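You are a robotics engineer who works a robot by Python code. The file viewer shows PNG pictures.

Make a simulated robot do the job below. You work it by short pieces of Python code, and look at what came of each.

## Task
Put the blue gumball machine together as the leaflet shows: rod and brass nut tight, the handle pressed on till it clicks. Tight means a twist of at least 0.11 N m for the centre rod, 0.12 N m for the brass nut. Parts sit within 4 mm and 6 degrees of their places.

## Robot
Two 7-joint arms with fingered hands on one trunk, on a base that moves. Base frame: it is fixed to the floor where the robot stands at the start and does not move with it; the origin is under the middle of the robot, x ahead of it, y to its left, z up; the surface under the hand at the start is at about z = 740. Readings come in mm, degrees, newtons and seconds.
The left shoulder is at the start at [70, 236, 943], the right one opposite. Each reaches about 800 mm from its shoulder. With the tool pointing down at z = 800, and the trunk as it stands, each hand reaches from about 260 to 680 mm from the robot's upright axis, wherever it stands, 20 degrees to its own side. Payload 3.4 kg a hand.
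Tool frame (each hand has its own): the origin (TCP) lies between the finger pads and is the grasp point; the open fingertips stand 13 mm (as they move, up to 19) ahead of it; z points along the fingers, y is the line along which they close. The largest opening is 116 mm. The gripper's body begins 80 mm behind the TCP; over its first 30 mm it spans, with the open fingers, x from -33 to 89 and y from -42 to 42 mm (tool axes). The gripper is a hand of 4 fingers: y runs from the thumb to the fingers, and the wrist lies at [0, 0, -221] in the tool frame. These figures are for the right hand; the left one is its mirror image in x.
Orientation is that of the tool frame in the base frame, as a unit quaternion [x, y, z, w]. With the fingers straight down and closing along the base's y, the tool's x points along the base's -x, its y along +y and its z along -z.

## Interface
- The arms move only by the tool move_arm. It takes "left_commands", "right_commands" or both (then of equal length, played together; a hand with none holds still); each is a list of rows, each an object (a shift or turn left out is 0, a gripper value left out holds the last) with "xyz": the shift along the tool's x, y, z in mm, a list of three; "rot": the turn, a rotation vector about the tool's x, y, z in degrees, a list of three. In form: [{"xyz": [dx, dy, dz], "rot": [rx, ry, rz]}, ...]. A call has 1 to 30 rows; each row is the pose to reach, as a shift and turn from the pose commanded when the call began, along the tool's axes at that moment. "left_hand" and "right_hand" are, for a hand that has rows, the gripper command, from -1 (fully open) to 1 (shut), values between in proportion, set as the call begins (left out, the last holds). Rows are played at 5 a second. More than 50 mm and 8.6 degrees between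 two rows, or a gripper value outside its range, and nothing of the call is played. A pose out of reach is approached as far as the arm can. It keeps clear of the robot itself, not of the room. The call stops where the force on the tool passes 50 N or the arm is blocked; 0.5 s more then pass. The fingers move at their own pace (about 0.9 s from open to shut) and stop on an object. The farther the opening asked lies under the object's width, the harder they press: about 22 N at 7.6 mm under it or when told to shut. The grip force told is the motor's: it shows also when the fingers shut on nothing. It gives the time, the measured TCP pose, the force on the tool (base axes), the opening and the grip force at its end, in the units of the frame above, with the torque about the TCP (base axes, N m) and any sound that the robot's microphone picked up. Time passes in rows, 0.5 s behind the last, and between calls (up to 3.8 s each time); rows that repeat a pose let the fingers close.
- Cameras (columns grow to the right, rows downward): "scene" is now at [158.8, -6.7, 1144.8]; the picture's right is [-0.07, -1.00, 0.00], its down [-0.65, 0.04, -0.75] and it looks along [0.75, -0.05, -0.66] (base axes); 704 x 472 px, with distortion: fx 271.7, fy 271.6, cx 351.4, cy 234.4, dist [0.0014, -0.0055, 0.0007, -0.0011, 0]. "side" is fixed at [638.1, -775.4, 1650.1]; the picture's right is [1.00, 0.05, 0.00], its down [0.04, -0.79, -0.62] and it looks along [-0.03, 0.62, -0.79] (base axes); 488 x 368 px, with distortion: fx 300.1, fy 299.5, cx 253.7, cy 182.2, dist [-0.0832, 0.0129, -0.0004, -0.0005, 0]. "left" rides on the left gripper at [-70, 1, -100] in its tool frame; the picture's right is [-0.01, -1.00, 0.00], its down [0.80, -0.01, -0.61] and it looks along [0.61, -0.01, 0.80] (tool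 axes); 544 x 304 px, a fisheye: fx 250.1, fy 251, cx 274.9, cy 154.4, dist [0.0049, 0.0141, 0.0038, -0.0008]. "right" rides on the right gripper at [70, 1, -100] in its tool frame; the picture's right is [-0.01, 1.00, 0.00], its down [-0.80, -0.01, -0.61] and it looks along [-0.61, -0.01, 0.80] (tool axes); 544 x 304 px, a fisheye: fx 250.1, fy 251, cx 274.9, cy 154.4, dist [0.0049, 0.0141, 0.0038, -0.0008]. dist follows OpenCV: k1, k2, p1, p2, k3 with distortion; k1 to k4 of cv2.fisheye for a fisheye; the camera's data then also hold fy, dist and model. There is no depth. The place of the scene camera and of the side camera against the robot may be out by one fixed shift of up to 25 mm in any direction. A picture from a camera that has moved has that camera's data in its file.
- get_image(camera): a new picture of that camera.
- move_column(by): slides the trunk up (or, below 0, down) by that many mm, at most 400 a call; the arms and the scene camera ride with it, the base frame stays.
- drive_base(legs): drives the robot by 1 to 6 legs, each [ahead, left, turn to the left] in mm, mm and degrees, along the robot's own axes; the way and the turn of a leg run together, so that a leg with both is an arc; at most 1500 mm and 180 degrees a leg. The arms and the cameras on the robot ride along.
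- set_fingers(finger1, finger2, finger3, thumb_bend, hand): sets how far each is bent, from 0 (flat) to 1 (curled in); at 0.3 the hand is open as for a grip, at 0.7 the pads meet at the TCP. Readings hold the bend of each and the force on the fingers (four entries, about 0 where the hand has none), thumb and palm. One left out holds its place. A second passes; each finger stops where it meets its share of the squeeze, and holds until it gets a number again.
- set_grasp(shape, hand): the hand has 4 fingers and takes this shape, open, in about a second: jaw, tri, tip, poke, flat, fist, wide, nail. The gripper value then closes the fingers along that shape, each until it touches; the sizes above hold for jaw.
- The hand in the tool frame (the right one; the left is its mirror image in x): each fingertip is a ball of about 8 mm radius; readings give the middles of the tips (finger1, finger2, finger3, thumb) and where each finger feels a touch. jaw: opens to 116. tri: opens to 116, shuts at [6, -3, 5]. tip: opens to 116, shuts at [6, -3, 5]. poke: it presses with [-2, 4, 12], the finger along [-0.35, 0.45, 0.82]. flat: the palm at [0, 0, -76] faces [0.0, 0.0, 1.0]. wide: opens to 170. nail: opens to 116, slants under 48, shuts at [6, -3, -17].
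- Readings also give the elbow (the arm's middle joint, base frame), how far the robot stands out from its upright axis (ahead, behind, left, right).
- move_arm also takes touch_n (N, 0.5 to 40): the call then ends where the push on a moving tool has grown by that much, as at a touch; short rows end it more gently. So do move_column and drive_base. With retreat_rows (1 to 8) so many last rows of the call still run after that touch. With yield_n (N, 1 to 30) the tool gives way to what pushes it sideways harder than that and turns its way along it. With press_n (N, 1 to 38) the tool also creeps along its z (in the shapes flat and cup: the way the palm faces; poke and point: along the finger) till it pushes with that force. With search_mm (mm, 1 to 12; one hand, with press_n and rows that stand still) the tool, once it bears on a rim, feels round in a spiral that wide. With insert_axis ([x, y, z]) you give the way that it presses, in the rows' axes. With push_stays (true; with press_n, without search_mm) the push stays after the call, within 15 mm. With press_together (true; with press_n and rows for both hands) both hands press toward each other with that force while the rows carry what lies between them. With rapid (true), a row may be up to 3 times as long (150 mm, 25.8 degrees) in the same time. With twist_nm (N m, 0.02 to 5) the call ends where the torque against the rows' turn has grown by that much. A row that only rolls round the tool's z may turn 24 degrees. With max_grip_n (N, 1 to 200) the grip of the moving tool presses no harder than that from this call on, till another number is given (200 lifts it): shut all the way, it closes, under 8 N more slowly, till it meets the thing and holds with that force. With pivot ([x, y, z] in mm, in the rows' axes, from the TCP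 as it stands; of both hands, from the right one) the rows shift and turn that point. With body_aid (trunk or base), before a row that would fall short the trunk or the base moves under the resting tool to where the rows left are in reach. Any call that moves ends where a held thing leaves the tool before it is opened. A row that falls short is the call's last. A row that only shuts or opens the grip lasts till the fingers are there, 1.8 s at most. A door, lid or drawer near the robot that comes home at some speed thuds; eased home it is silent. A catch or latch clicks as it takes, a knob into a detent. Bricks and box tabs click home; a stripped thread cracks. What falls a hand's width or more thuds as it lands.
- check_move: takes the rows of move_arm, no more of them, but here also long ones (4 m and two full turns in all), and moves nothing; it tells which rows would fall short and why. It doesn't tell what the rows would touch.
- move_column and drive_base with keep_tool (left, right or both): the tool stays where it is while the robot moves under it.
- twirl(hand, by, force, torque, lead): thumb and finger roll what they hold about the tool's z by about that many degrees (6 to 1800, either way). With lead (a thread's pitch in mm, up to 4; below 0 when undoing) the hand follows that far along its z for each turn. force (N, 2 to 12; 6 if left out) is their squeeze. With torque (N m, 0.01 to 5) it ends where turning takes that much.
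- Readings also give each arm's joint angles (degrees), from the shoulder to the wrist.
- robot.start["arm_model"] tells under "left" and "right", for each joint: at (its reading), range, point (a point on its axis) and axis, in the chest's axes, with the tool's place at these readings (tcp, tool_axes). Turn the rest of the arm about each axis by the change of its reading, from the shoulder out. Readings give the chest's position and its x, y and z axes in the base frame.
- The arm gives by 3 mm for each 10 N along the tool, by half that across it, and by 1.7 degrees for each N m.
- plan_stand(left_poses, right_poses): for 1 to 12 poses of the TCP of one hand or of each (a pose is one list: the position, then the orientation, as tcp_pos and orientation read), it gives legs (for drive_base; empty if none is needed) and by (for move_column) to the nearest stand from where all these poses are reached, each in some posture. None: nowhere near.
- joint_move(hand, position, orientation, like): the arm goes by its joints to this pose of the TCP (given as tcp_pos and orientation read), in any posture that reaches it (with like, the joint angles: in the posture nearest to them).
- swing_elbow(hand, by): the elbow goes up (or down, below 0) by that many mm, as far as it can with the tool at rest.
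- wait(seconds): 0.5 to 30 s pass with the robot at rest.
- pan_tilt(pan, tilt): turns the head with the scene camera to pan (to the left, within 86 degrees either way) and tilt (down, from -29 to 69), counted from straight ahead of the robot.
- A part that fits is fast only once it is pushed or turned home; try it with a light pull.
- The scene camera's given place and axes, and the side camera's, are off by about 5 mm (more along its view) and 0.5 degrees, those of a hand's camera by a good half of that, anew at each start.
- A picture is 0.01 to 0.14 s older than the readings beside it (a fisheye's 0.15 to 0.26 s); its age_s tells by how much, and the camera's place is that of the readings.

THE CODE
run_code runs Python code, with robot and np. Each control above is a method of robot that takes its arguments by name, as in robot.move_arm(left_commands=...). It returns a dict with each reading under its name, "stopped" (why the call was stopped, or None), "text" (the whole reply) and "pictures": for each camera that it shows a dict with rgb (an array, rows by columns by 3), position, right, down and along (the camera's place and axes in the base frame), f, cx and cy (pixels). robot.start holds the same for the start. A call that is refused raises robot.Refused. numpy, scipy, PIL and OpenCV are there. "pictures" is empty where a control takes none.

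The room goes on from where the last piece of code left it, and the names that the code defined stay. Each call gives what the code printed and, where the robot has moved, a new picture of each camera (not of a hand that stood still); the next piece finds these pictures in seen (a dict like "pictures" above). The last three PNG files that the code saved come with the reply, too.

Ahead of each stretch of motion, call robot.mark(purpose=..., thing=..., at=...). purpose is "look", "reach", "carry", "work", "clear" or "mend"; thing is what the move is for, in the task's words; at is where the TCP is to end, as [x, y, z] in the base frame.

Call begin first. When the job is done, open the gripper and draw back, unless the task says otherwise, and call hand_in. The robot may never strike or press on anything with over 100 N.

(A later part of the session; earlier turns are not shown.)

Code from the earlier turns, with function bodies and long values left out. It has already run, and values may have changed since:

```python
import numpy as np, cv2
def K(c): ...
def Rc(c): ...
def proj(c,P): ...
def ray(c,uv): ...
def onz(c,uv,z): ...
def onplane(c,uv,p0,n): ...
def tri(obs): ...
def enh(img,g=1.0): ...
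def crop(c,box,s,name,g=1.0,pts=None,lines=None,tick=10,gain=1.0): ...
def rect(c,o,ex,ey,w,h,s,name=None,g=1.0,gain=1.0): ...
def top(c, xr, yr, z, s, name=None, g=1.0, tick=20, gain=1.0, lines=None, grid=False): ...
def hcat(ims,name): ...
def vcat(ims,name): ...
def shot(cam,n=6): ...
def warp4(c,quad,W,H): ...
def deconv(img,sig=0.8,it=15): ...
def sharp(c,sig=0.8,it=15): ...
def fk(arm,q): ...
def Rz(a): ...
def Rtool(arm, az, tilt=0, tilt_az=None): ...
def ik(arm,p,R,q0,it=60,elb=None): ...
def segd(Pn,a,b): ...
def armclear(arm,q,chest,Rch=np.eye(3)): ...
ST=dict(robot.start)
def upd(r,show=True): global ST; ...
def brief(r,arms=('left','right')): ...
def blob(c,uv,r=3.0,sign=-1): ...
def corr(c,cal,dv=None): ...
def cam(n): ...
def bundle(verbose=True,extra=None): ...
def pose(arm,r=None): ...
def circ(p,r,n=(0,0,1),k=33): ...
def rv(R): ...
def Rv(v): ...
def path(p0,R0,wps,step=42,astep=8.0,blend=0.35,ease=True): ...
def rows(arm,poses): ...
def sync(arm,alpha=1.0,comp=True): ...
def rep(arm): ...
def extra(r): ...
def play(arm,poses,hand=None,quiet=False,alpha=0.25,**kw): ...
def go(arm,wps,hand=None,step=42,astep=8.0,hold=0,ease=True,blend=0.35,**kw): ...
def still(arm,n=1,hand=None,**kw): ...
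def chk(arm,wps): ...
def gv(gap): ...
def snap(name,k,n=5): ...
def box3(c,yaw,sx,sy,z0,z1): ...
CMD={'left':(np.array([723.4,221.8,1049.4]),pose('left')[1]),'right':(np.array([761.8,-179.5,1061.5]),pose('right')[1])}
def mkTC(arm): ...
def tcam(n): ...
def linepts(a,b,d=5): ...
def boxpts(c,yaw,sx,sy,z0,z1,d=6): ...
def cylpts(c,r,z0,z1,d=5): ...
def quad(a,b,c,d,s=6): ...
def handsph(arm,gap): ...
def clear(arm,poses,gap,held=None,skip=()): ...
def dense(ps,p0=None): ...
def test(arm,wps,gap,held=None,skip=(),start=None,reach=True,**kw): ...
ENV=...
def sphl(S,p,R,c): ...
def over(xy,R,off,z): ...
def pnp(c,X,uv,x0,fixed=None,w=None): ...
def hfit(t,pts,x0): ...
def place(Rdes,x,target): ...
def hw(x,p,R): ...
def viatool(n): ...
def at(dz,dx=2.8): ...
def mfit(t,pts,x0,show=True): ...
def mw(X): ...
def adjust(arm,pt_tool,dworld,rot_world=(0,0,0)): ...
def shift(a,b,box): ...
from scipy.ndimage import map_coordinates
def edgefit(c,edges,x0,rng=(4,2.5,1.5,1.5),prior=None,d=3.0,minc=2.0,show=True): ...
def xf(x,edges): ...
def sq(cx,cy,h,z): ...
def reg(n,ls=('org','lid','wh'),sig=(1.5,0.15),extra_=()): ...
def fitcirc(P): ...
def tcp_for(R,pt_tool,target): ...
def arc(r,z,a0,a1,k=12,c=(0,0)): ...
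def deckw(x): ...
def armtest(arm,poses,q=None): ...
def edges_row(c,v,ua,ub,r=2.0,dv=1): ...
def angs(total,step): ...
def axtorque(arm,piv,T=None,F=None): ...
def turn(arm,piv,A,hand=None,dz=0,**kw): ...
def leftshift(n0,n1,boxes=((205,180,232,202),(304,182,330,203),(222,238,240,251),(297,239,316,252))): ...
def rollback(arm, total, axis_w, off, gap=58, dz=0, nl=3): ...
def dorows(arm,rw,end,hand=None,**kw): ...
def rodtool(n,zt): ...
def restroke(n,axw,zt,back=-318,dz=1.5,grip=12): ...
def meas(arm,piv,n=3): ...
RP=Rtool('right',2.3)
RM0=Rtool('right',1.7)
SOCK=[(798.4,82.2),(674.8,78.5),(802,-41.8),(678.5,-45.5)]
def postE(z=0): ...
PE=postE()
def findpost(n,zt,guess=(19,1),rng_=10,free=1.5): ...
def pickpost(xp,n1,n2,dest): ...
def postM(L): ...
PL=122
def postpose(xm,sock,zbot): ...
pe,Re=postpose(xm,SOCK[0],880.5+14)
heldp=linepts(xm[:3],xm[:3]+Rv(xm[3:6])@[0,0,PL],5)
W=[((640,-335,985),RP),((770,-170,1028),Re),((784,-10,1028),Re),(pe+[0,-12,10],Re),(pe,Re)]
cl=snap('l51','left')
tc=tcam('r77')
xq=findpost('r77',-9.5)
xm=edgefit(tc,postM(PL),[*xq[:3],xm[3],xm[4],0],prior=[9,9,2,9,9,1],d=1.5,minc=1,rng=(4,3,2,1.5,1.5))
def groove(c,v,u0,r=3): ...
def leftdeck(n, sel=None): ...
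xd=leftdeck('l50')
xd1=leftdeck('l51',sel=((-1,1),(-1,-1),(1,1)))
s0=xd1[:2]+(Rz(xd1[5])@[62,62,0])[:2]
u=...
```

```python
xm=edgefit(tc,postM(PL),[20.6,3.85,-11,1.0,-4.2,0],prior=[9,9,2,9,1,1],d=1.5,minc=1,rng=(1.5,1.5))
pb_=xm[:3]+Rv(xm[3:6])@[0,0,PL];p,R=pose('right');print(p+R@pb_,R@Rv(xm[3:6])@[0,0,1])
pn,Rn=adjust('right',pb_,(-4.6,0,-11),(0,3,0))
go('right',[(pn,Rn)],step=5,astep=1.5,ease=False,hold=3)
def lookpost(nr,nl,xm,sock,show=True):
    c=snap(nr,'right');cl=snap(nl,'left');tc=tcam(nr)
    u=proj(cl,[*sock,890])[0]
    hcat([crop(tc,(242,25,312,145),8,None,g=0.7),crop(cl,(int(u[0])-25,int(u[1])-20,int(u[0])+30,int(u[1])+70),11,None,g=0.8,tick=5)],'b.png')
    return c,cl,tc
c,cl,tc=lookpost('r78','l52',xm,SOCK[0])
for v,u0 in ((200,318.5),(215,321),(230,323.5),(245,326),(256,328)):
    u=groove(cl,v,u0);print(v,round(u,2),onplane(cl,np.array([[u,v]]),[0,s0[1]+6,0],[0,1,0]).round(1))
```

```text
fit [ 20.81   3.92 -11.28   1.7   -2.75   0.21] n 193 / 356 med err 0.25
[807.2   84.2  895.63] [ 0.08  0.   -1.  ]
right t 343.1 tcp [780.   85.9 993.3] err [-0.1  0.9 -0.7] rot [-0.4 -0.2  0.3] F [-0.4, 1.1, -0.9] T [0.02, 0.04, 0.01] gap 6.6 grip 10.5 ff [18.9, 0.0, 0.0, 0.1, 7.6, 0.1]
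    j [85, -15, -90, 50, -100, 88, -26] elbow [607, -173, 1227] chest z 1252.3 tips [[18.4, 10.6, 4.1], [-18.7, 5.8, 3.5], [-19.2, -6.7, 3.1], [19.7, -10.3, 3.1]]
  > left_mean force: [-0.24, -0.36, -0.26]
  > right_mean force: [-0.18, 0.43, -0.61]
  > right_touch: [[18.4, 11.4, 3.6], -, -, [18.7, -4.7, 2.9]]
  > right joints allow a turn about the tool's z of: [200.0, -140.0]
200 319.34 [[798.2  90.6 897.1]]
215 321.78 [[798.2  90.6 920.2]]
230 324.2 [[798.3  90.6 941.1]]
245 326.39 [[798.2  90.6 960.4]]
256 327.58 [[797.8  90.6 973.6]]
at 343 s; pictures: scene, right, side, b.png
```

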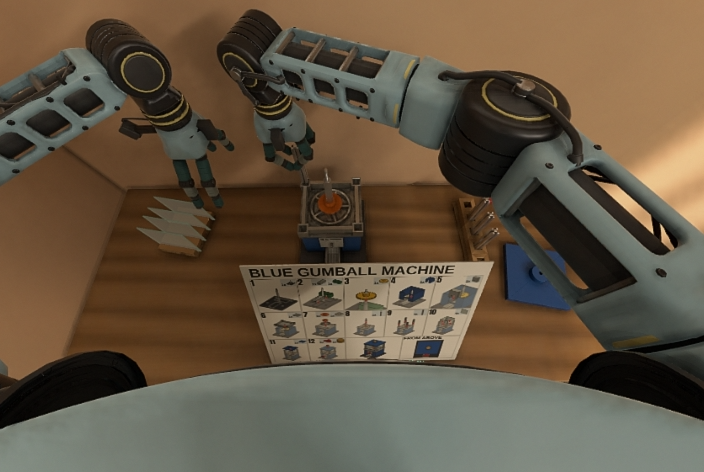

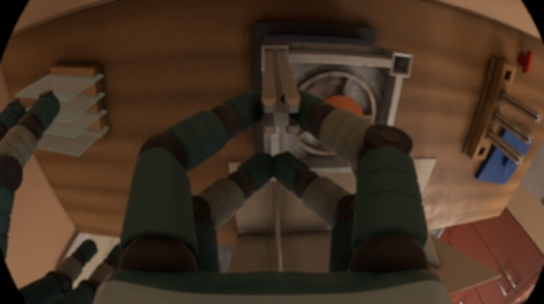

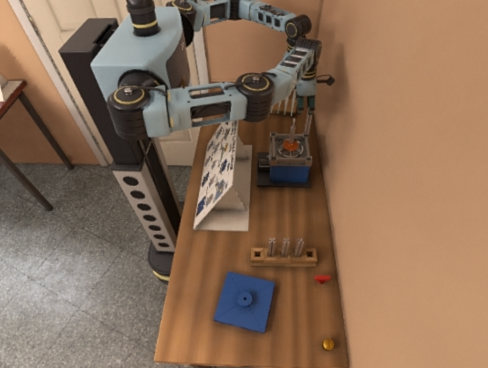

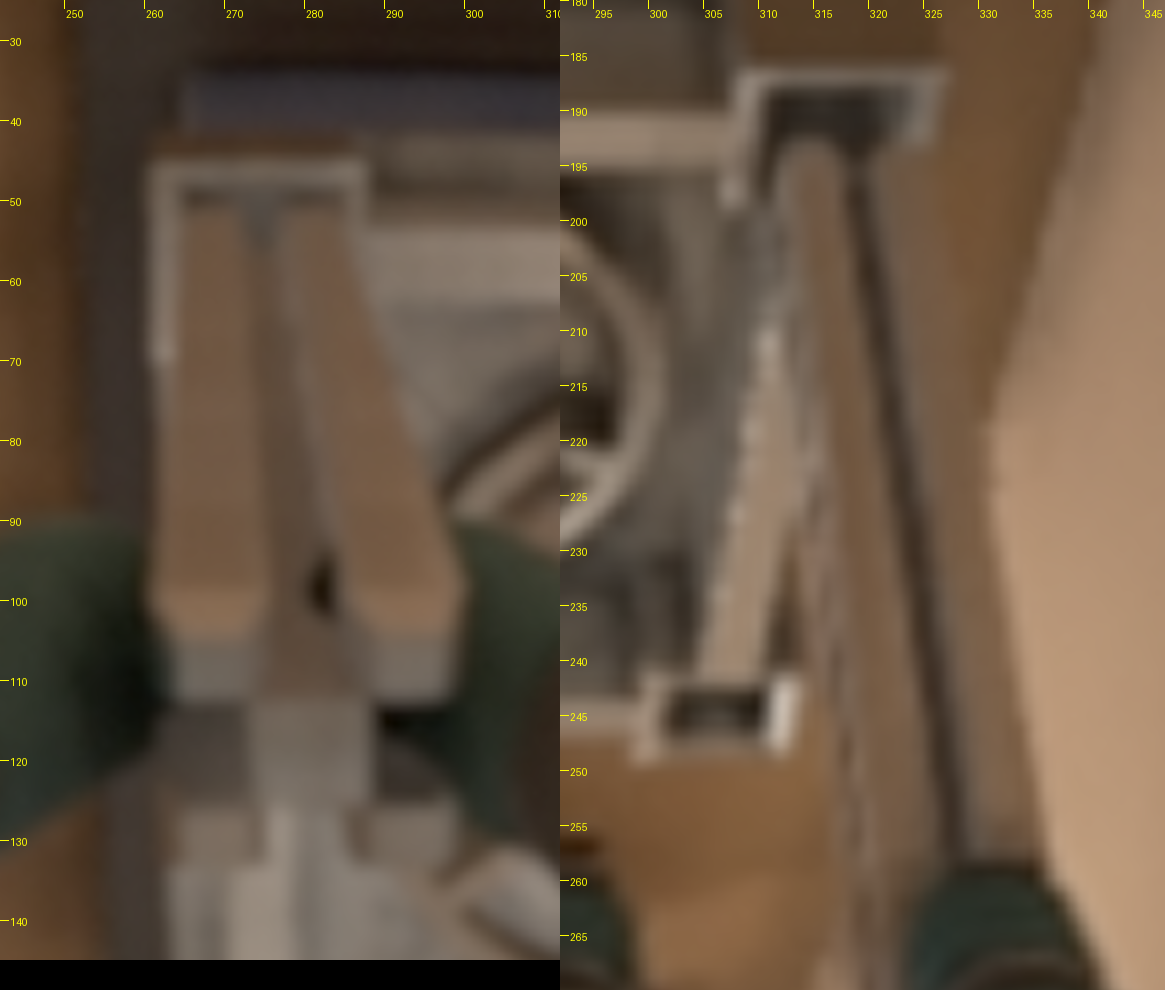

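```python
p0,R0=CMD['right']
r=go('right',[(p0+[-0.4,0.3,-31],R0)],step=4,ease=False,touch_n=4)
p,R=pose('right');print('foot z',(p+R@pb_).round(1))
c,cl,tc=lookpost('r79','l53',xm,SOCK[0])
```

```text
right t 345.6 tcp [781.2  85.7 964.9] err [1.6 0.2 2.1] rot [-0.3 -0.3  0.1] F [-0.6, -0.2, 0.2] T [-0.02, 0.0, 0.02] gap 6.6 grip 9.8 ff [20.5, 0.0, 0.1, 0.1, 8.4, 0.0]
    j [82, -16, -92, 49, -101, 85, -27] elbow [609, -172, 1217] chest z 1252.2 tips [[18.4, 10.6, 4.1], [-18.7, 5.8, 3.5], [-19.2, -6.7, 3.1], [19.7, -10.3, 3.1]]
STOPPED: stopped in row 8 (right hand): the force on the tool changed by as much as was asked; the commanded pose now lies on the row's line, as far along as the tool got
  > right_touch: [[18.5, 11.3, 2.1], -, -, [18.9, -5.2, 3.2]]
  > right joints allow a turn about the tool's z of: [200.0, -140.0]
foot z [805.   82.8 856. ]
at 346 s; pictures: scene, right, side, b.png
```

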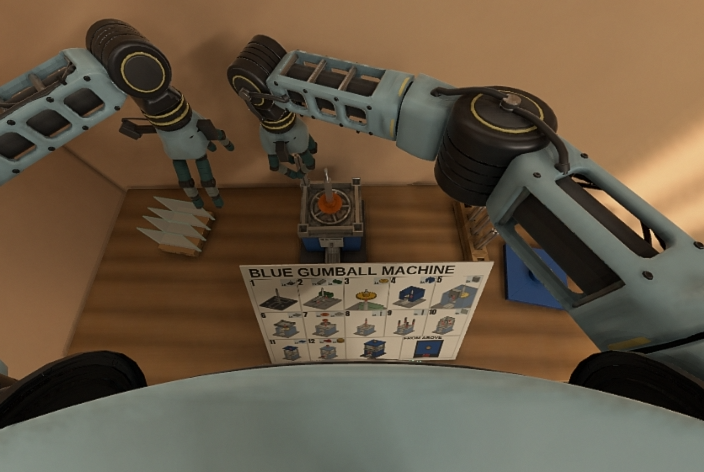

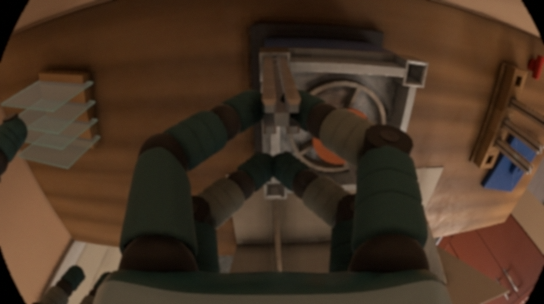

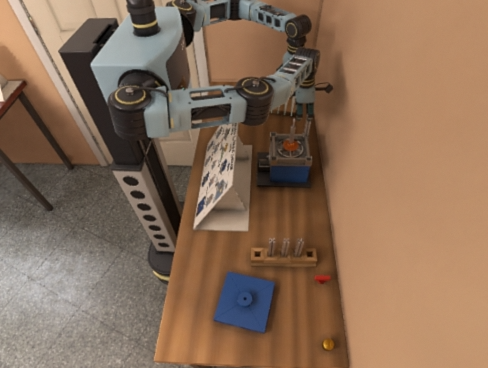

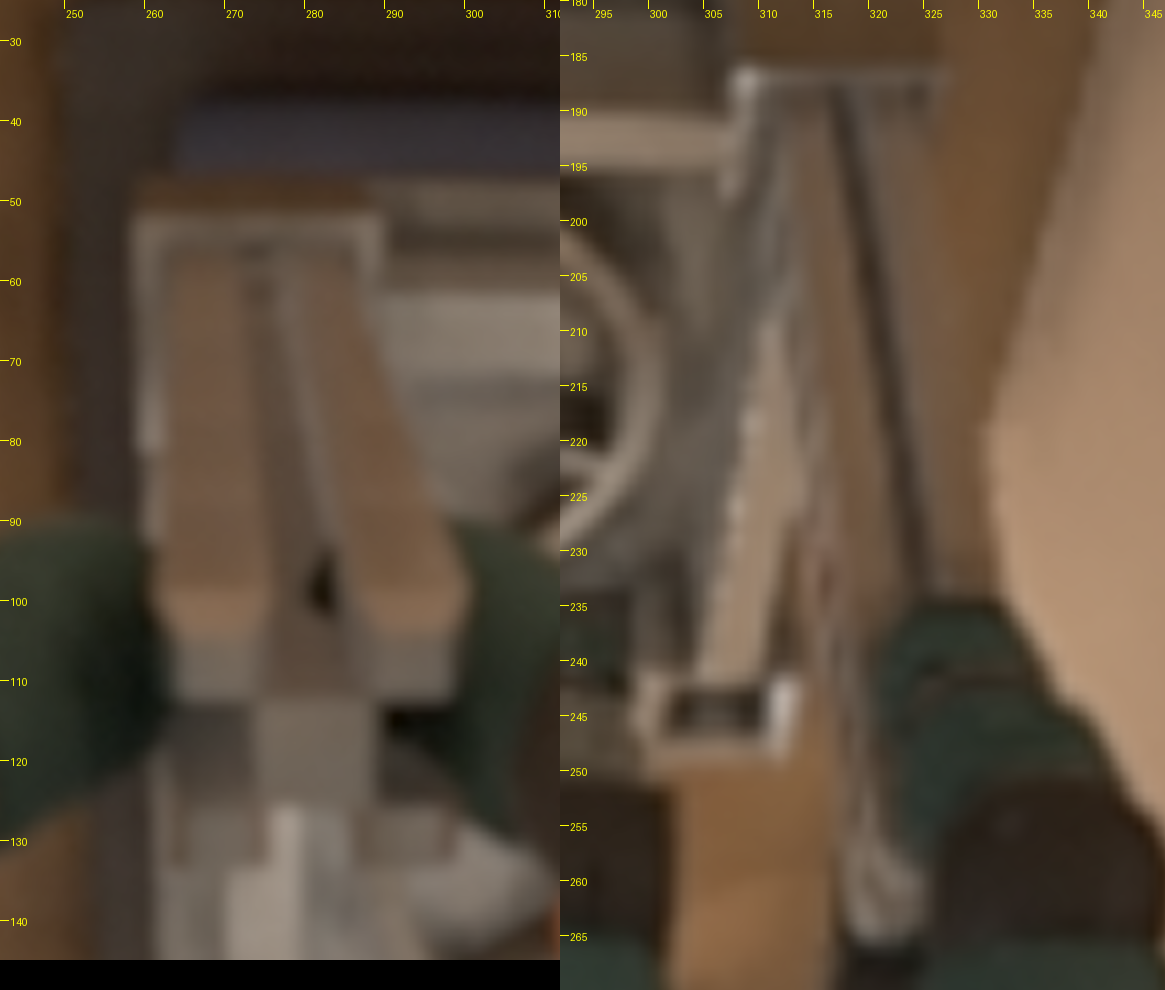

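```python
robot.mark(purpose="clear", thing="post", at=[781.0,85.0,1030.0])
still('right',2,hand=1.0,max_grip_n=2)
still('right',2,hand=gv(22))
c,cl,tc=lookpost('r80','l54',xm,SOCK[0])
```

```text
right t 346.5 tcp [781.1  85.7 965. ] err [-0.1  0.   0.1] rot [0.2 0.  0.1] F [-1.2, -0.6, 1.0] T [0.01, 0.0, 0.0] gap 6.3 grip 2.6 ff [18.3, 0.1, 0.1, 0.1, 2.1, 0.0]
    j [82, -16, -92, 49, -101, 85, -27] elbow [609, -172, 1217] chest z 1252.3 tips [[18.9, 12.1, 4.2], [-19.7, 5.6, 3.7], [-18.8, -7.8, 4.7], [19.1, -10.6, 4.3]]
  > left_mean force: [0.12, 0.11, -0.15]
  > right_mean force: [0.24, 0.0, 0.59]
  > right_touch: [[18.7, 11.4, 3.0], -, -, [19.5, -5.3, 3.3]]
  > right joints allow a turn about the tool's z of: [200.0, -140.0]
right t 347.7 tcp [779.5  86.1 965.1] err [-1.7  0.4  0.2] rot [0.2 0.1 0.1] F [0.4, 1.7, 0.7] T [-0.02, 0.0, 0.06] gap 21.3 grip 0.1 ff [18.2, 0.1, 0.0, 0.0, 0.1, 0.0]
    j [82, -16, -92, 49, -101, 85, -27] elbow [609, -172, 1217] chest z 1252.3 tips [[19.3, 17.5, 4.3], [-18.6, 18.7, 4.9], [-19.3, -18.6, 4.5], [19.4, -19.2, 4.6]]
  > left_mean force: [-0.01, -0.08, 0.07]
  > right_mean force: [0.14, 0.57, 0.51]
  > right_touch: [[19.0, 16.1, 1.2], -, -, -]
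  > right joints allow a turn about the tool's z of: [200.0, -140.0]
at 348 s; pictures: scene, right, side, b.png
```

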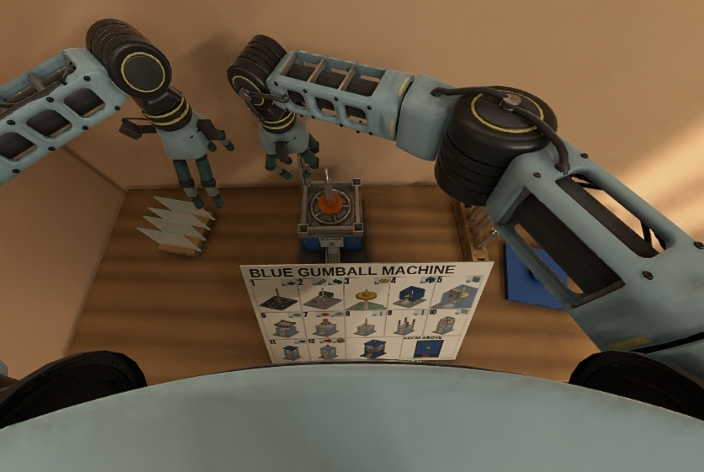

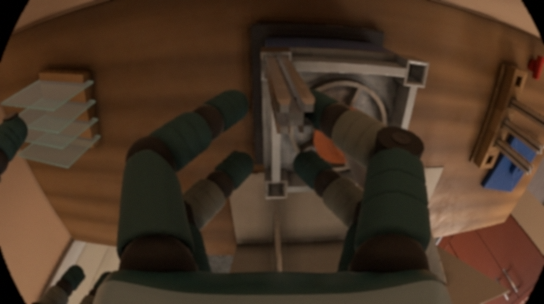

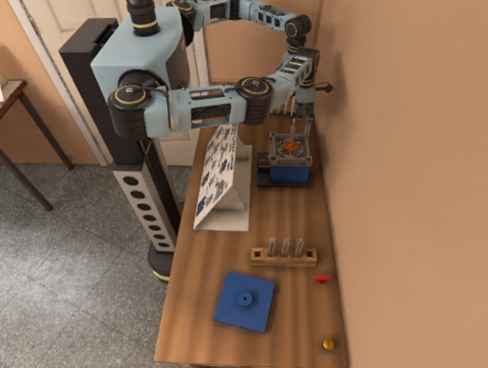

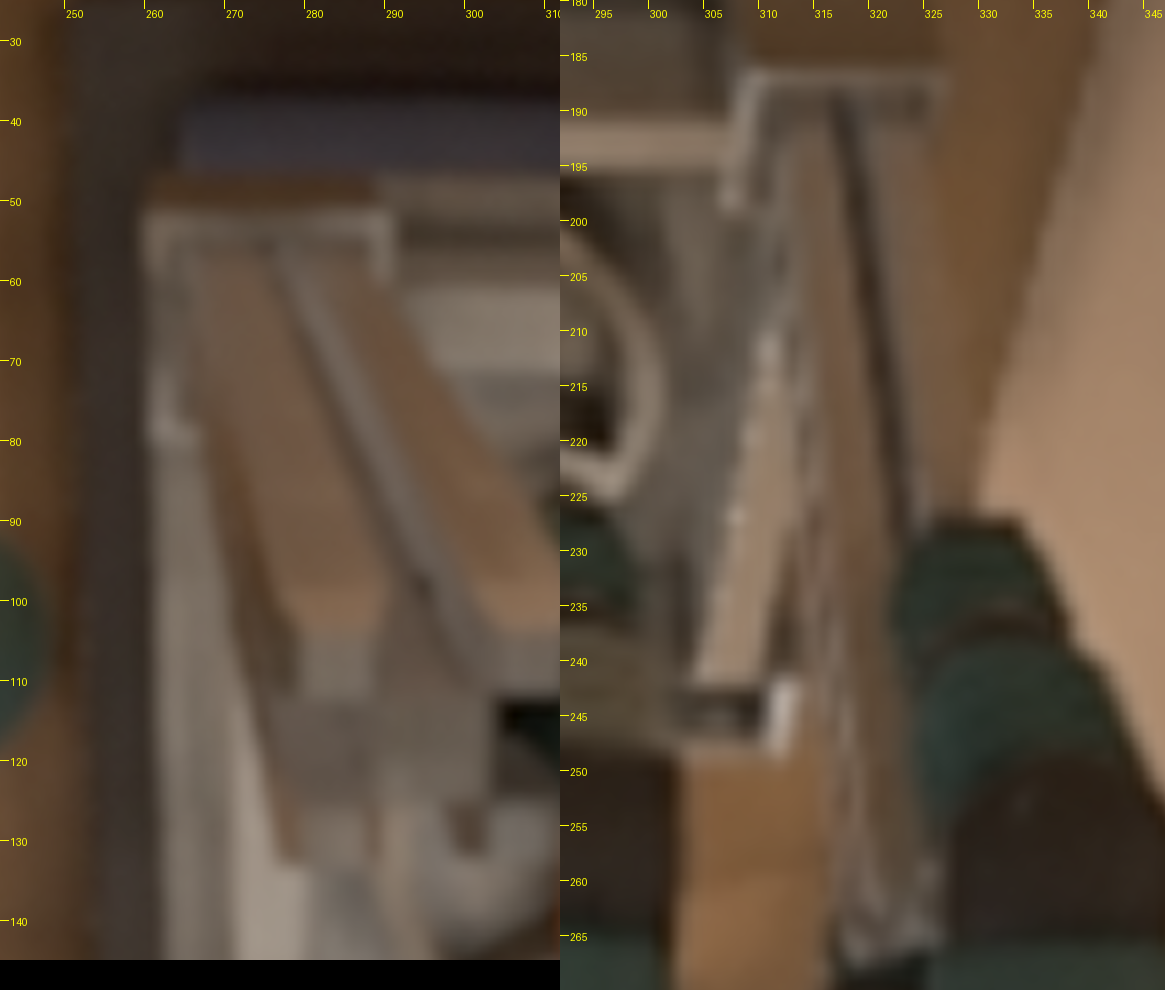

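```python
robot.mark(purpose="mend", thing="post", at=[780.0,86.0,953.0])
p0,R0=CMD['right']
r=go('right',[(p0+[0,0,-12],R0)],step=2.5,ease=False,touch_n=28,hand=gv(26))
c,cl,tc=lookpost('r81','l55',xm,SOCK[0])
```

```text
right t 349.3 tcp [779.5  85.2 954.2] err [-1.3 -0.6  1.2] rot [ 0.2  0.3 -0.3] F [-0.2, -0.1, 0.1] T [0.0, -0.01, 0.0] gap 25.1 grip 0.0 ff [0.1, 0.0, 0.0, 0.0, 0.0, 0.0]
    j [81, -16, -92, 48, -102, 84, -27] elbow [603, -171, 1213] chest z 1252.3 tips [[19.1, 21.9, 4.7], [-19.5, 21.4, 5.0], [-18.9, -21.3, 4.5], [19.3, -20.9, 4.4]]
  > right joints allow a turn about the tool's z of: [200.0, -140.0]
at 349 s; pictures: scene, right, side, b.png
```

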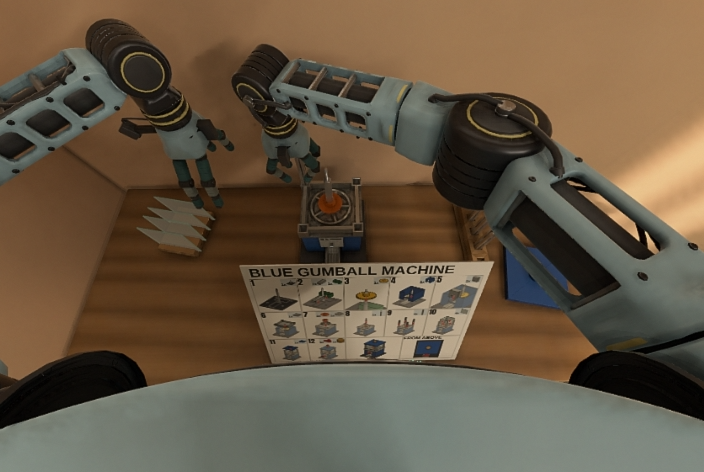

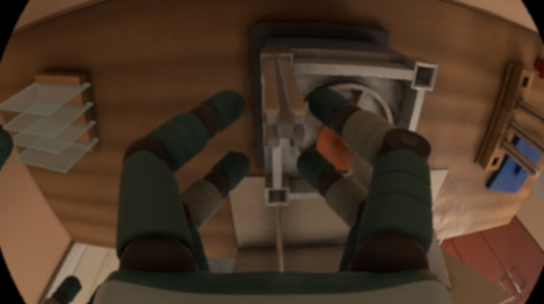

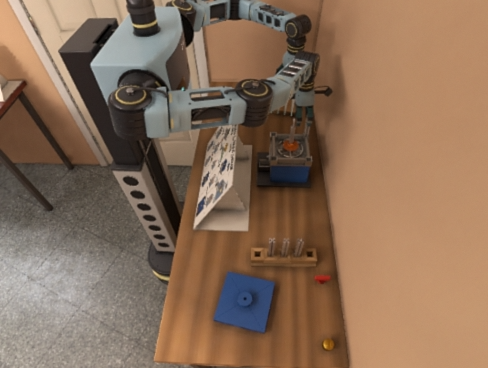

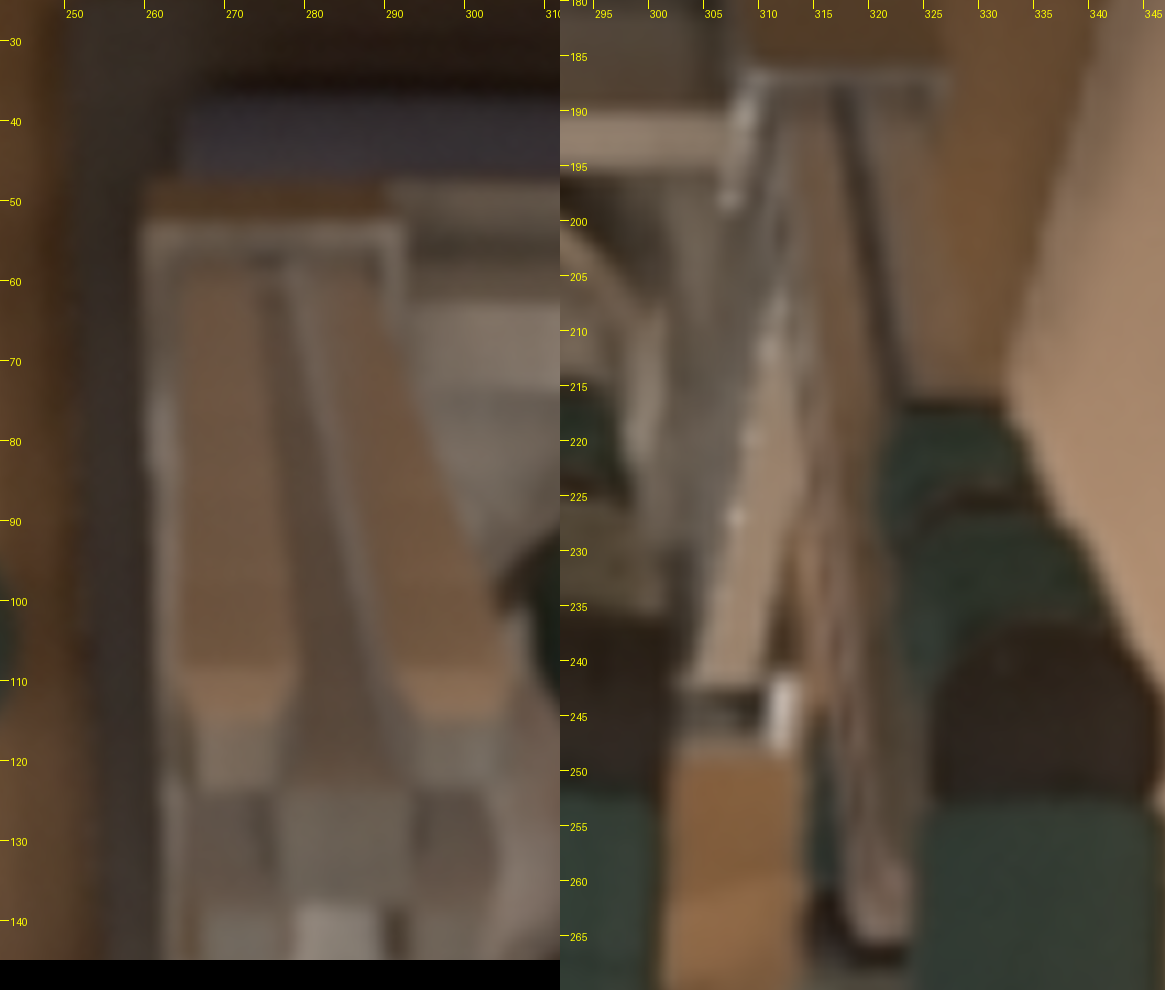

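```python
POSTS=[(637.4,-363.2),(679.2,-361.6),(721,-360),(762.8,-358.4)]
ENV['sp0']=boxpts(SOCK[0],1.7,16,16,880,978)
p0,R0=CMD['right']
pa=over(POSTS[1],RP,(18.6,1),893)
W=[(p0+[0,-2,42],R0),((784,60,1030),RM0),((770,-100,1030),RP),((690,-320,955),RP),(pa,RP)]
test('right',W,36,reach=False)
robot.mark(purpose="clear", thing="post", at=[784.0,60.0,1030.0])
go('right',[(p0+[0,-2,42],R0)],hand=gv(36),step=16,ease=False,quiet=True)
robot.mark(purpose="reach", thing="post", at=[float(pa[0]),float(pa[1]),858.0])
r=go('right',W[1:],hand=gv(32),hold=3)
snap('r82','right');cl=snap('l56','left')
xp=findpost('r82',26)
hcat([crop(tcam('r82'),(222,0,322,130),7,None,g=0.7,lines=xf(xp,PE)),crop(cl,(197,165,347,295),7,None,g=0.8)],'b.png')
```

```text
clearance 31 rows {'spindle': (14, 1, [-19.0, 50.0, -42.0]), 'post1': (33, 29, [19.0, 26.0, 5.0]), 'post2': (18, 30, [19.0, 26.0, 5.0]), 'sp0': (6, 0, [19.0, 26.0, 5.0]), 'wall': 17}
shoulder-wrist 346 551
  > right joints allow a turn about the tool's z of: [200.0, -140.0]
right t 354.7 tcp [ 657.  -359.8  893.3] err [-3.6  1.5  0.3] rot [ 0.1 -0.2 -0. ] F [-0.4, -0.2, 0.2] T [0.01, -0.03, -0.01] gap 30.9 grip 0.0 ff [0.0, 0.0, 0.1, 0.1, 0.0, 0.0]
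    j [67, 79, -92, 120, -106, 71, -49] elbow [430, -537, 1219] chest z 1253.5 tips [[18.8, 24.2, 5.0], [-18.9, 23.9, 3.4], [-18.6, -24.4, 4.5], [18.5, -24.4, 4.9]]
  > left_mean force: [0.13, 0.11, 0.02]
  > right_mean force: [-0.09, -0.13, -0.19]
  > right joints allow a turn about the tool's z of: [220.0, -120.0]
template [22.  2. 26.] score 0.88
fit [21.07  2.08 28.07 -0.   -0.    0.3 ] n 84 / 88 med err 0.33
at 355 s; pictures: scene, right, side, b.png
```

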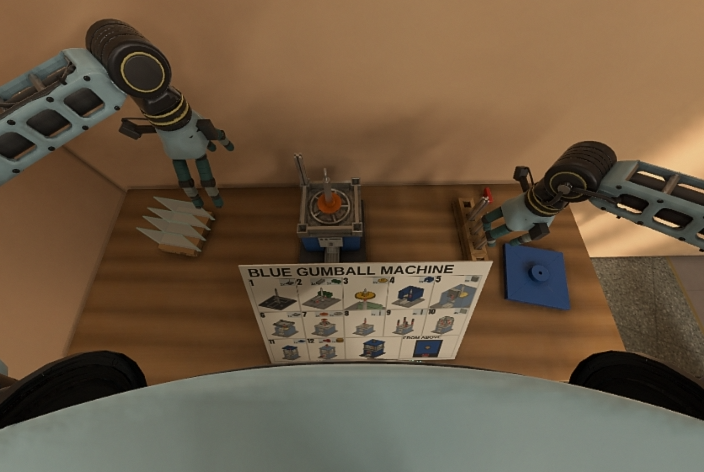

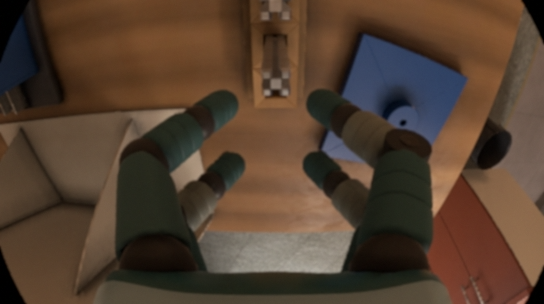

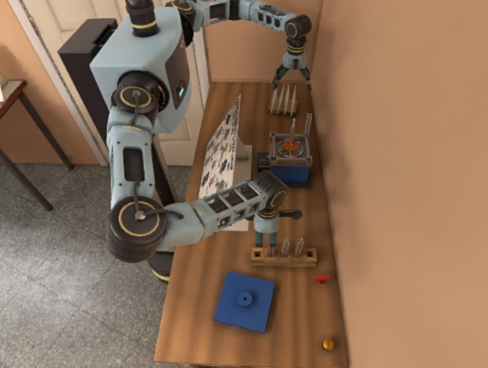

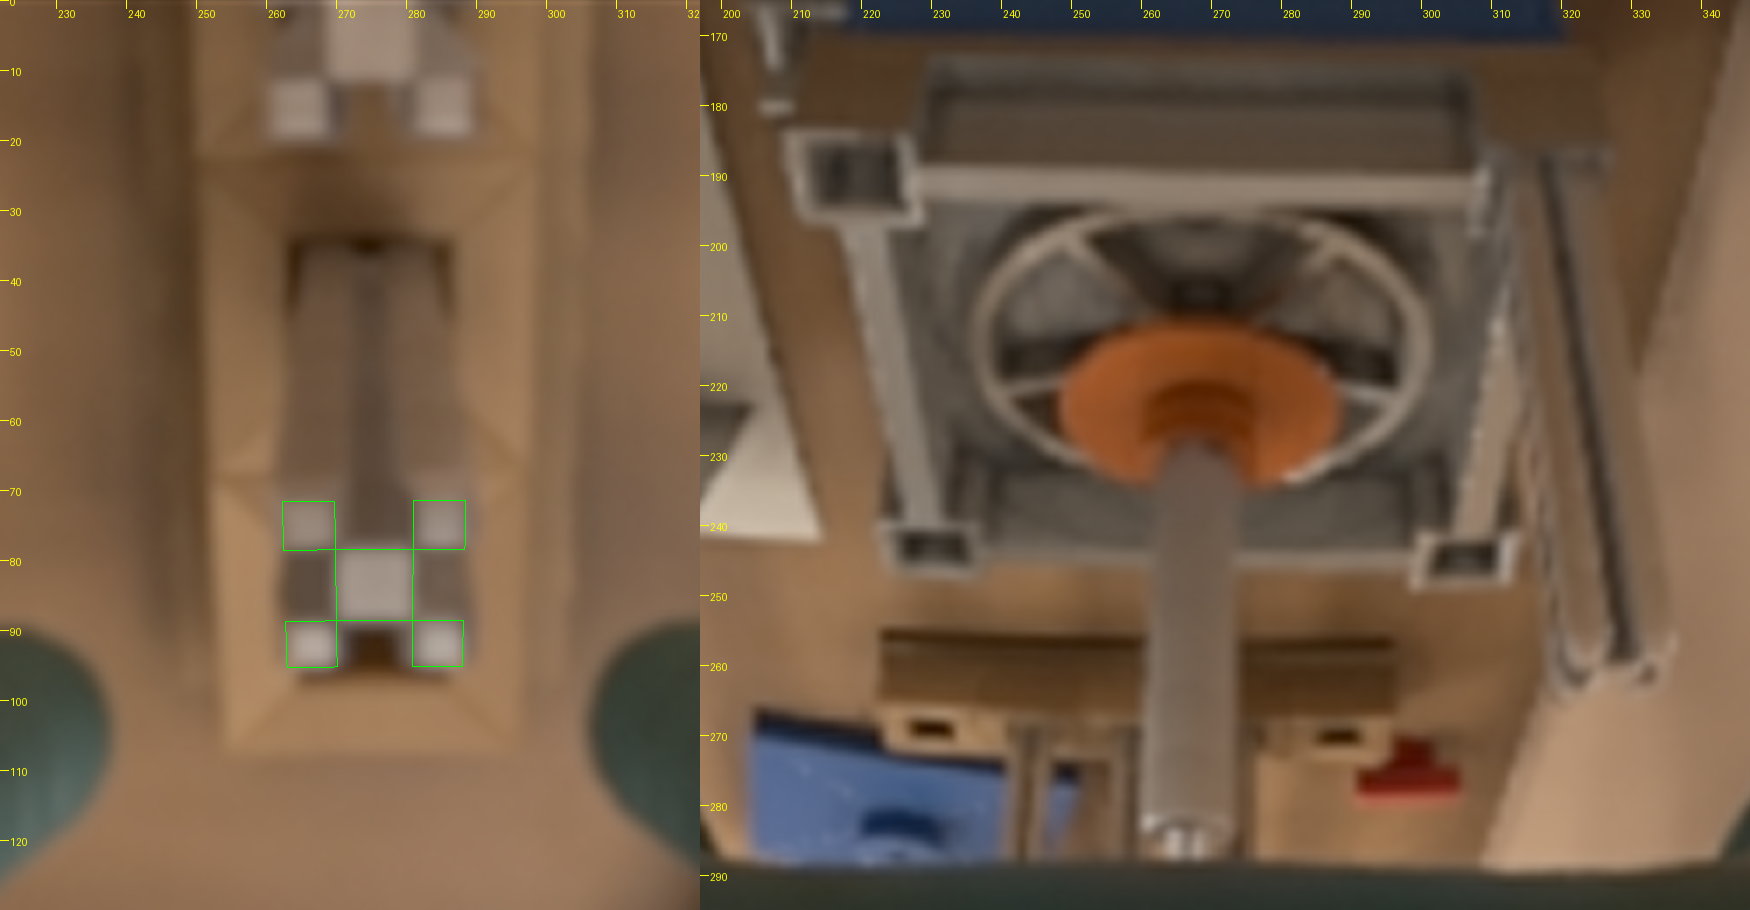

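```python
def downpost(xp,n1):
    p0,R0=CMD['right']
    pn=p0+R0@(xp[:3]-np.array([18.6,0.6,-9.5]));Rn=R0@Rv([0,0,xp[5]])
    go('right',[(pn+[0,0,20],Rn),(pn,Rn)],step=16,hold=3,quiet=True,hand=gv(24))
    snap(n1,'right');x=findpost(n1,-9.5)
    d=np.array([x[0]-18.6+0.55*(x[2]+9.5)*0.6,x[1]-0.6,0]);assert np.linalg.norm(d)<4,d
    print('corr',d)
    return d
xp[:3]=[21.4,2.05,27.3]
d=downpost(xp,'r83')
p0,R0=CMD['right']
play('right',[(p0+R0@d*(0.8 if np.linalg.norm(d)>0.8 else 0),R0)]*6,hand=gv(12.5),max_grip_n=7)
snap('r84','right');xq=findpost('r84',-9.5)
hcat([crop(tcam('r83'),(222,20,322,170),6,None,g=0.7),crop(tcam('r84'),(222,20,322,170),6,None,g=0.7,lines=xf(xq,PE))],'b.png')
```

```text
> left_mean force: [-0.16, 0.23, -0.08]
  > right_mean force: [0.18, 0.11, -0.03]
  > right joints allow a turn about the tool's z of: [220.0, -120.0]
template [17.25  1.75 -9.5 ] score 0.86
fit [16.45  1.61 -7.94 -0.    0.   -0.17] n 85 / 88 med err 0.35
corr [-1.63  1.01  0.  ]
right t 357.9 tcp [ 659.8 -361.3  855.9] err [-1.2  1.7 -0.2] rot [ 0.2  0.  -0.1] F [0.2, -0.2, 1.1] T [-0.01, -0.04, -0.02] gap 13.2 grip 2.0 ff [2.3, 0.0, 0.0, 0.1, 2.1, 0.0]
    j [63, 76, -94, 114, -109, 66, -48] elbow [441, -531, 1208] chest z 1253.5 tips [[19.1, 14.7, 5.3], [-19.6, 10.2, 3.1], [-19.0, -9.3, 3.4], [18.8, -14.1, 3.8]]
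  > left_mean force: [-0.08, 0.09, 0.0]
  > right_mean force: [0.14, 0.2, 0.09]
  > right_touch: [[19.6, 7.7, 3.6], -, -, [19.4, -7.6, 4.2]]
  > right joints allow a turn about the tool's z of: [220.0, -120.0]
template [17.75  1.   -9.5 ] score 0.86
fit [18.01  0.89 -9.95  0.    0.    0.03] n 83 / 88 med err 0.36
at 358 s; pictures: scene, right, side, b.png
```

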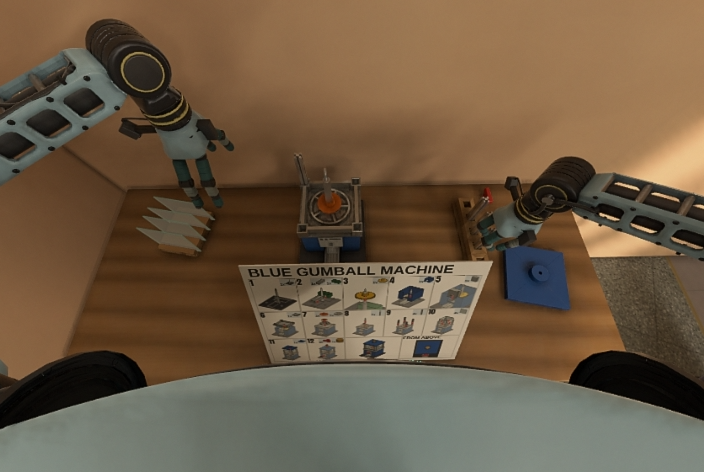

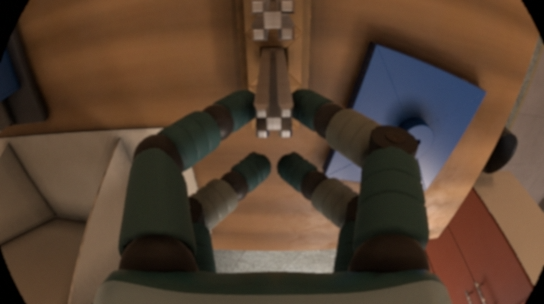

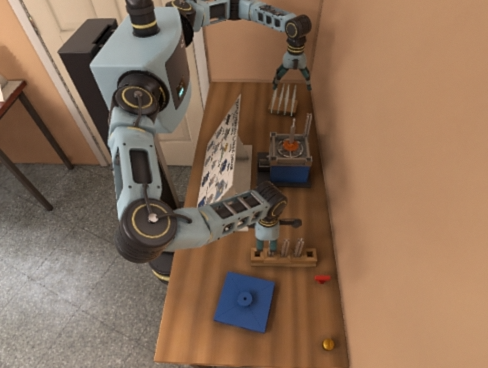

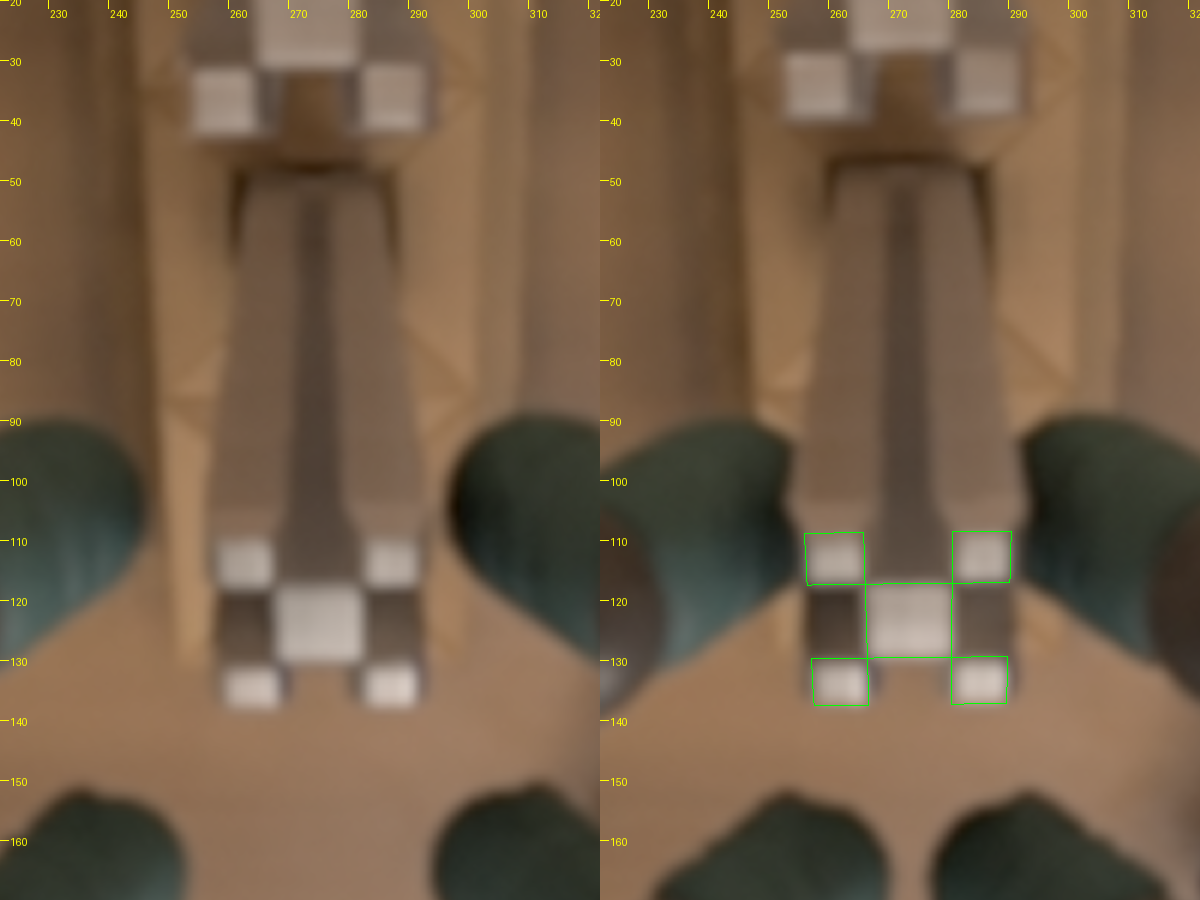

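```python
still('right',3,hand=gv(9.3),max_grip_n=4)
ff=ST['right_finger forces']
if min(ff[0],ff[4])>2:
    robot.mark(purpose="carry", thing="post", at=[float(v) for v in over(SOCK[1],RM0,(18.6,1),966)])
    p0,R0=CMD['right']
    r=play('right',[(p0+[0,0,d],R0) for d in (3,9,18,30,44,58)])
snap('r85','right');xq=findpost('r85',-9.5)
xm=edgefit(tcam('r85'),postM(PL),[*xq[:3],0,0,0],prior=[9,9,2,9,9,1],d=1.5,minc=1,rng=(4,3,2,1.5,1.5))
crop(tcam('r85'),(222,20,322,170),6,'b.png',g=0.7,lines=xf(xm,postM(PL)))
```

```text
right t 358.7 tcp [ 659.8 -361.4  855.9] err [-0.9  1.2 -0.1] rot [ 0.2  0.  -0.1] F [0.2, -0.6, -0.2] T [0.01, -0.02, 0.01] gap 11.6 grip 4.2 ff [3.8, 0.0, 0.0, 0.0, 3.7, 0.0]
    j [63, 76, -94, 114, -109, 66, -48] elbow [441, -531, 1208] chest z 1253.5 tips [[19.1, 14.7, 5.3], [-19.1, 8.1, 2.2], [-18.8, -7.7, 4.0], [19.1, -12.3, 4.2]]
  > left_mean force: [0.15, 0.09, -0.11]
  > right_mean force: [0.0, -0.14, 0.43]
  > right_touch: [[19.3, 8.8, 5.7], -, -, [18.3, -6.7, 4.3]]
  > right joints allow a turn about the tool's z of: [220.0, -120.0]
right t 360.4 tcp [ 659.2 -361.6  914.5] err [-1.3  0.7  0.5] rot [ 0.   0.  -0.1] F [-0.2, -0.4, -0.1] T [0.01, 0.01, 0.02] gap 11.2 grip 3.5 ff [3.7, 0.0, 0.0, 0.0, 3.7, 0.0]
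    j [68, 80, -89, 121, -104, 74, -49] elbow [426, -541, 1224] chest z 1253.5 tips [[19.2, 13.4, 5.4], [-19.1, 8.1, 2.2], [-18.8, -7.7, 4.0], [19.2, -13.5, 4.8]]
  > right_touch: [[18.6, 7.6, 5.5], -, -, [18.5, -7.6, 5.1]]
  > right joints allow a turn about the tool's z of: [220.0, -120.0]
template [18.25  1.   -9.5 ] score 0.84
fit [ 19.05   0.91 -10.81  -0.     0.     0.46] n 83 / 88 med err 0.3
fit [17.86  0.91 -8.87  0.53  0.28 -0.19] n 184 / 356 med err 0.18
at 360 s; pictures: scene, right, side, b.png
```

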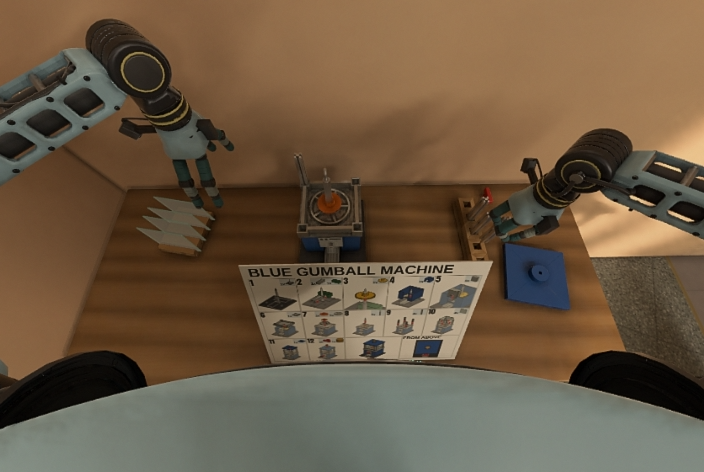

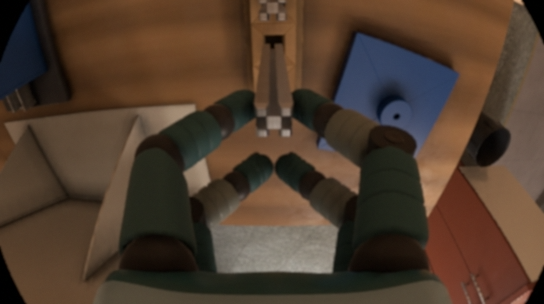

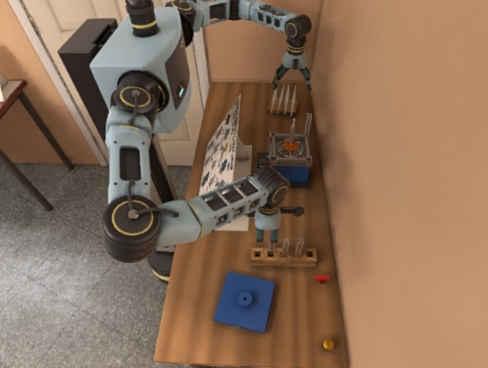

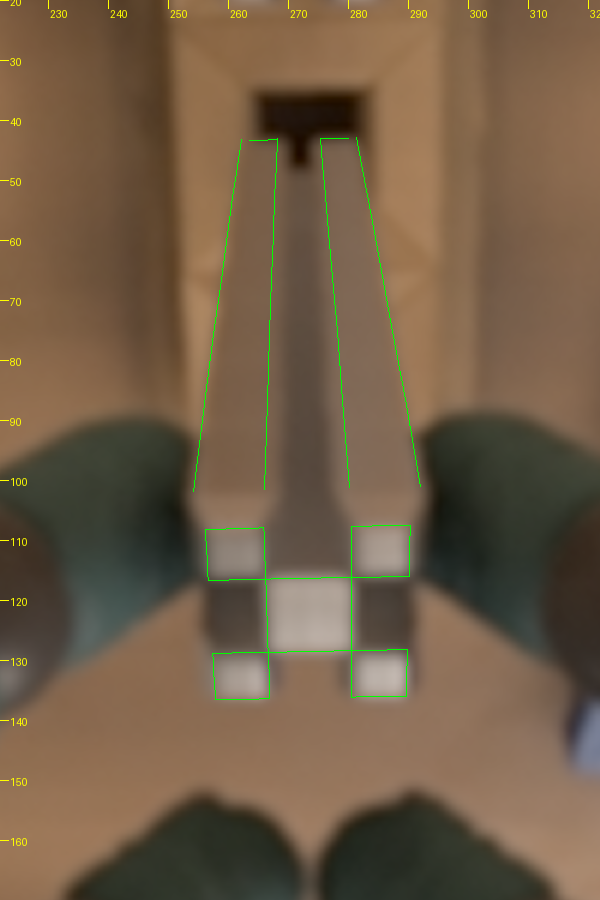

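```python
ENV.pop('post2')
PL=120
def carrypost(xm,k,via):
    pe,Re=postpose(xm,SOCK[k],880.5+9)
    heldp=linepts(xm[:3],xm[:3]+Rv(xm[3:6])@[0,0,PL],5)
    W=[(v,Re) for v in via]+[(pe+[0,-14,12],Re),(pe,Re)]
    test('right',W,14,held=heldp,step=36,reach=False);return W
W=carrypost(xm,1,[(658,-325,985),(656,-160,1018)])
r=go('right',W,step=36,hold=3)
c,cl,tc=lookpost('r86','l57',xm,SOCK[1])
xd1=leftdeck('l57',sel=((-1,1),(1,-1),(-1,-1)))
s0=xd1[:2]+(Rz(xd1[5])@[-62,62,0])[:2];print(s0)
def groovex(cl,s0,xg,zs=(897,912,930,950,968)):
    out=[]
    for z in zs:
        u,v=proj(cl,[xg,s0[1]+6,z])[0];u=groove(cl,v,u,4);u=groove(cl,v,u,3);X=onplane(cl,np.array([[u,v]]),[0,s0[1]+6,0],[0,1,0])[0];out.append(X)
    out=np.array(out);k=np.polyfit(out[:,2]-885,out[:,0],1);print(out[:,0].round(1),'foot x',k[1].round(1),'socket x',s0[0].round(1),'lean deg',np.degrees(k[0]).round(1));return k
k=groovex(cl,s0,s0[0])
```

```text
clearance 33 rows {'spindle': (37, 26, 'held'), 'rackbase': (18, 0, 'held'), 'post1': (29, 0, 'held'), 'housing': (10, 32, 'held')}
shoulder-wrist 307 469
right t 364.9 tcp [656.3  77.9 998.4] err [-0.6 -0.9 -2.3] rot [-0.   0.2  0.1] F [0.5, -0.4, -0.8] T [0.02, 0.0, 0.0] gap 11.2 grip 3.7 ff [3.7, 0.0, 0.0, 0.0, 3.7, 0.0]
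    j [82, -4, -88, 85, -98, 92, -3] elbow [623, -227, 1215] chest z 1253.4 tips [[19.2, 13.4, 5.4], [-19.1, 8.1, 2.2], [-18.8, -7.7, 4.0], [19.1, -13.3, 3.8]]
  > left_mean force: [-0.03, 0.14, 0.04]
  > right_mean force: [-0.02, 0.14, -0.56]
  > right_touch: [[19.1, 8.0, 4.9], -, -, [19.6, -9.0, 5.7]]
  > right joints allow a turn about the tool's z of: [180.0, -170.0]
fit [735.7   21.67 880.5    0.    -0.     1.74] n 185 / 240 med err 0.24
[671.84  81.76]
[674.9 674.7 674.5 674.5 674.4] foot x 674.9 socket x 671.8 lean deg -0.4
at 365 s; pictures: scene, right, side, b.png
```

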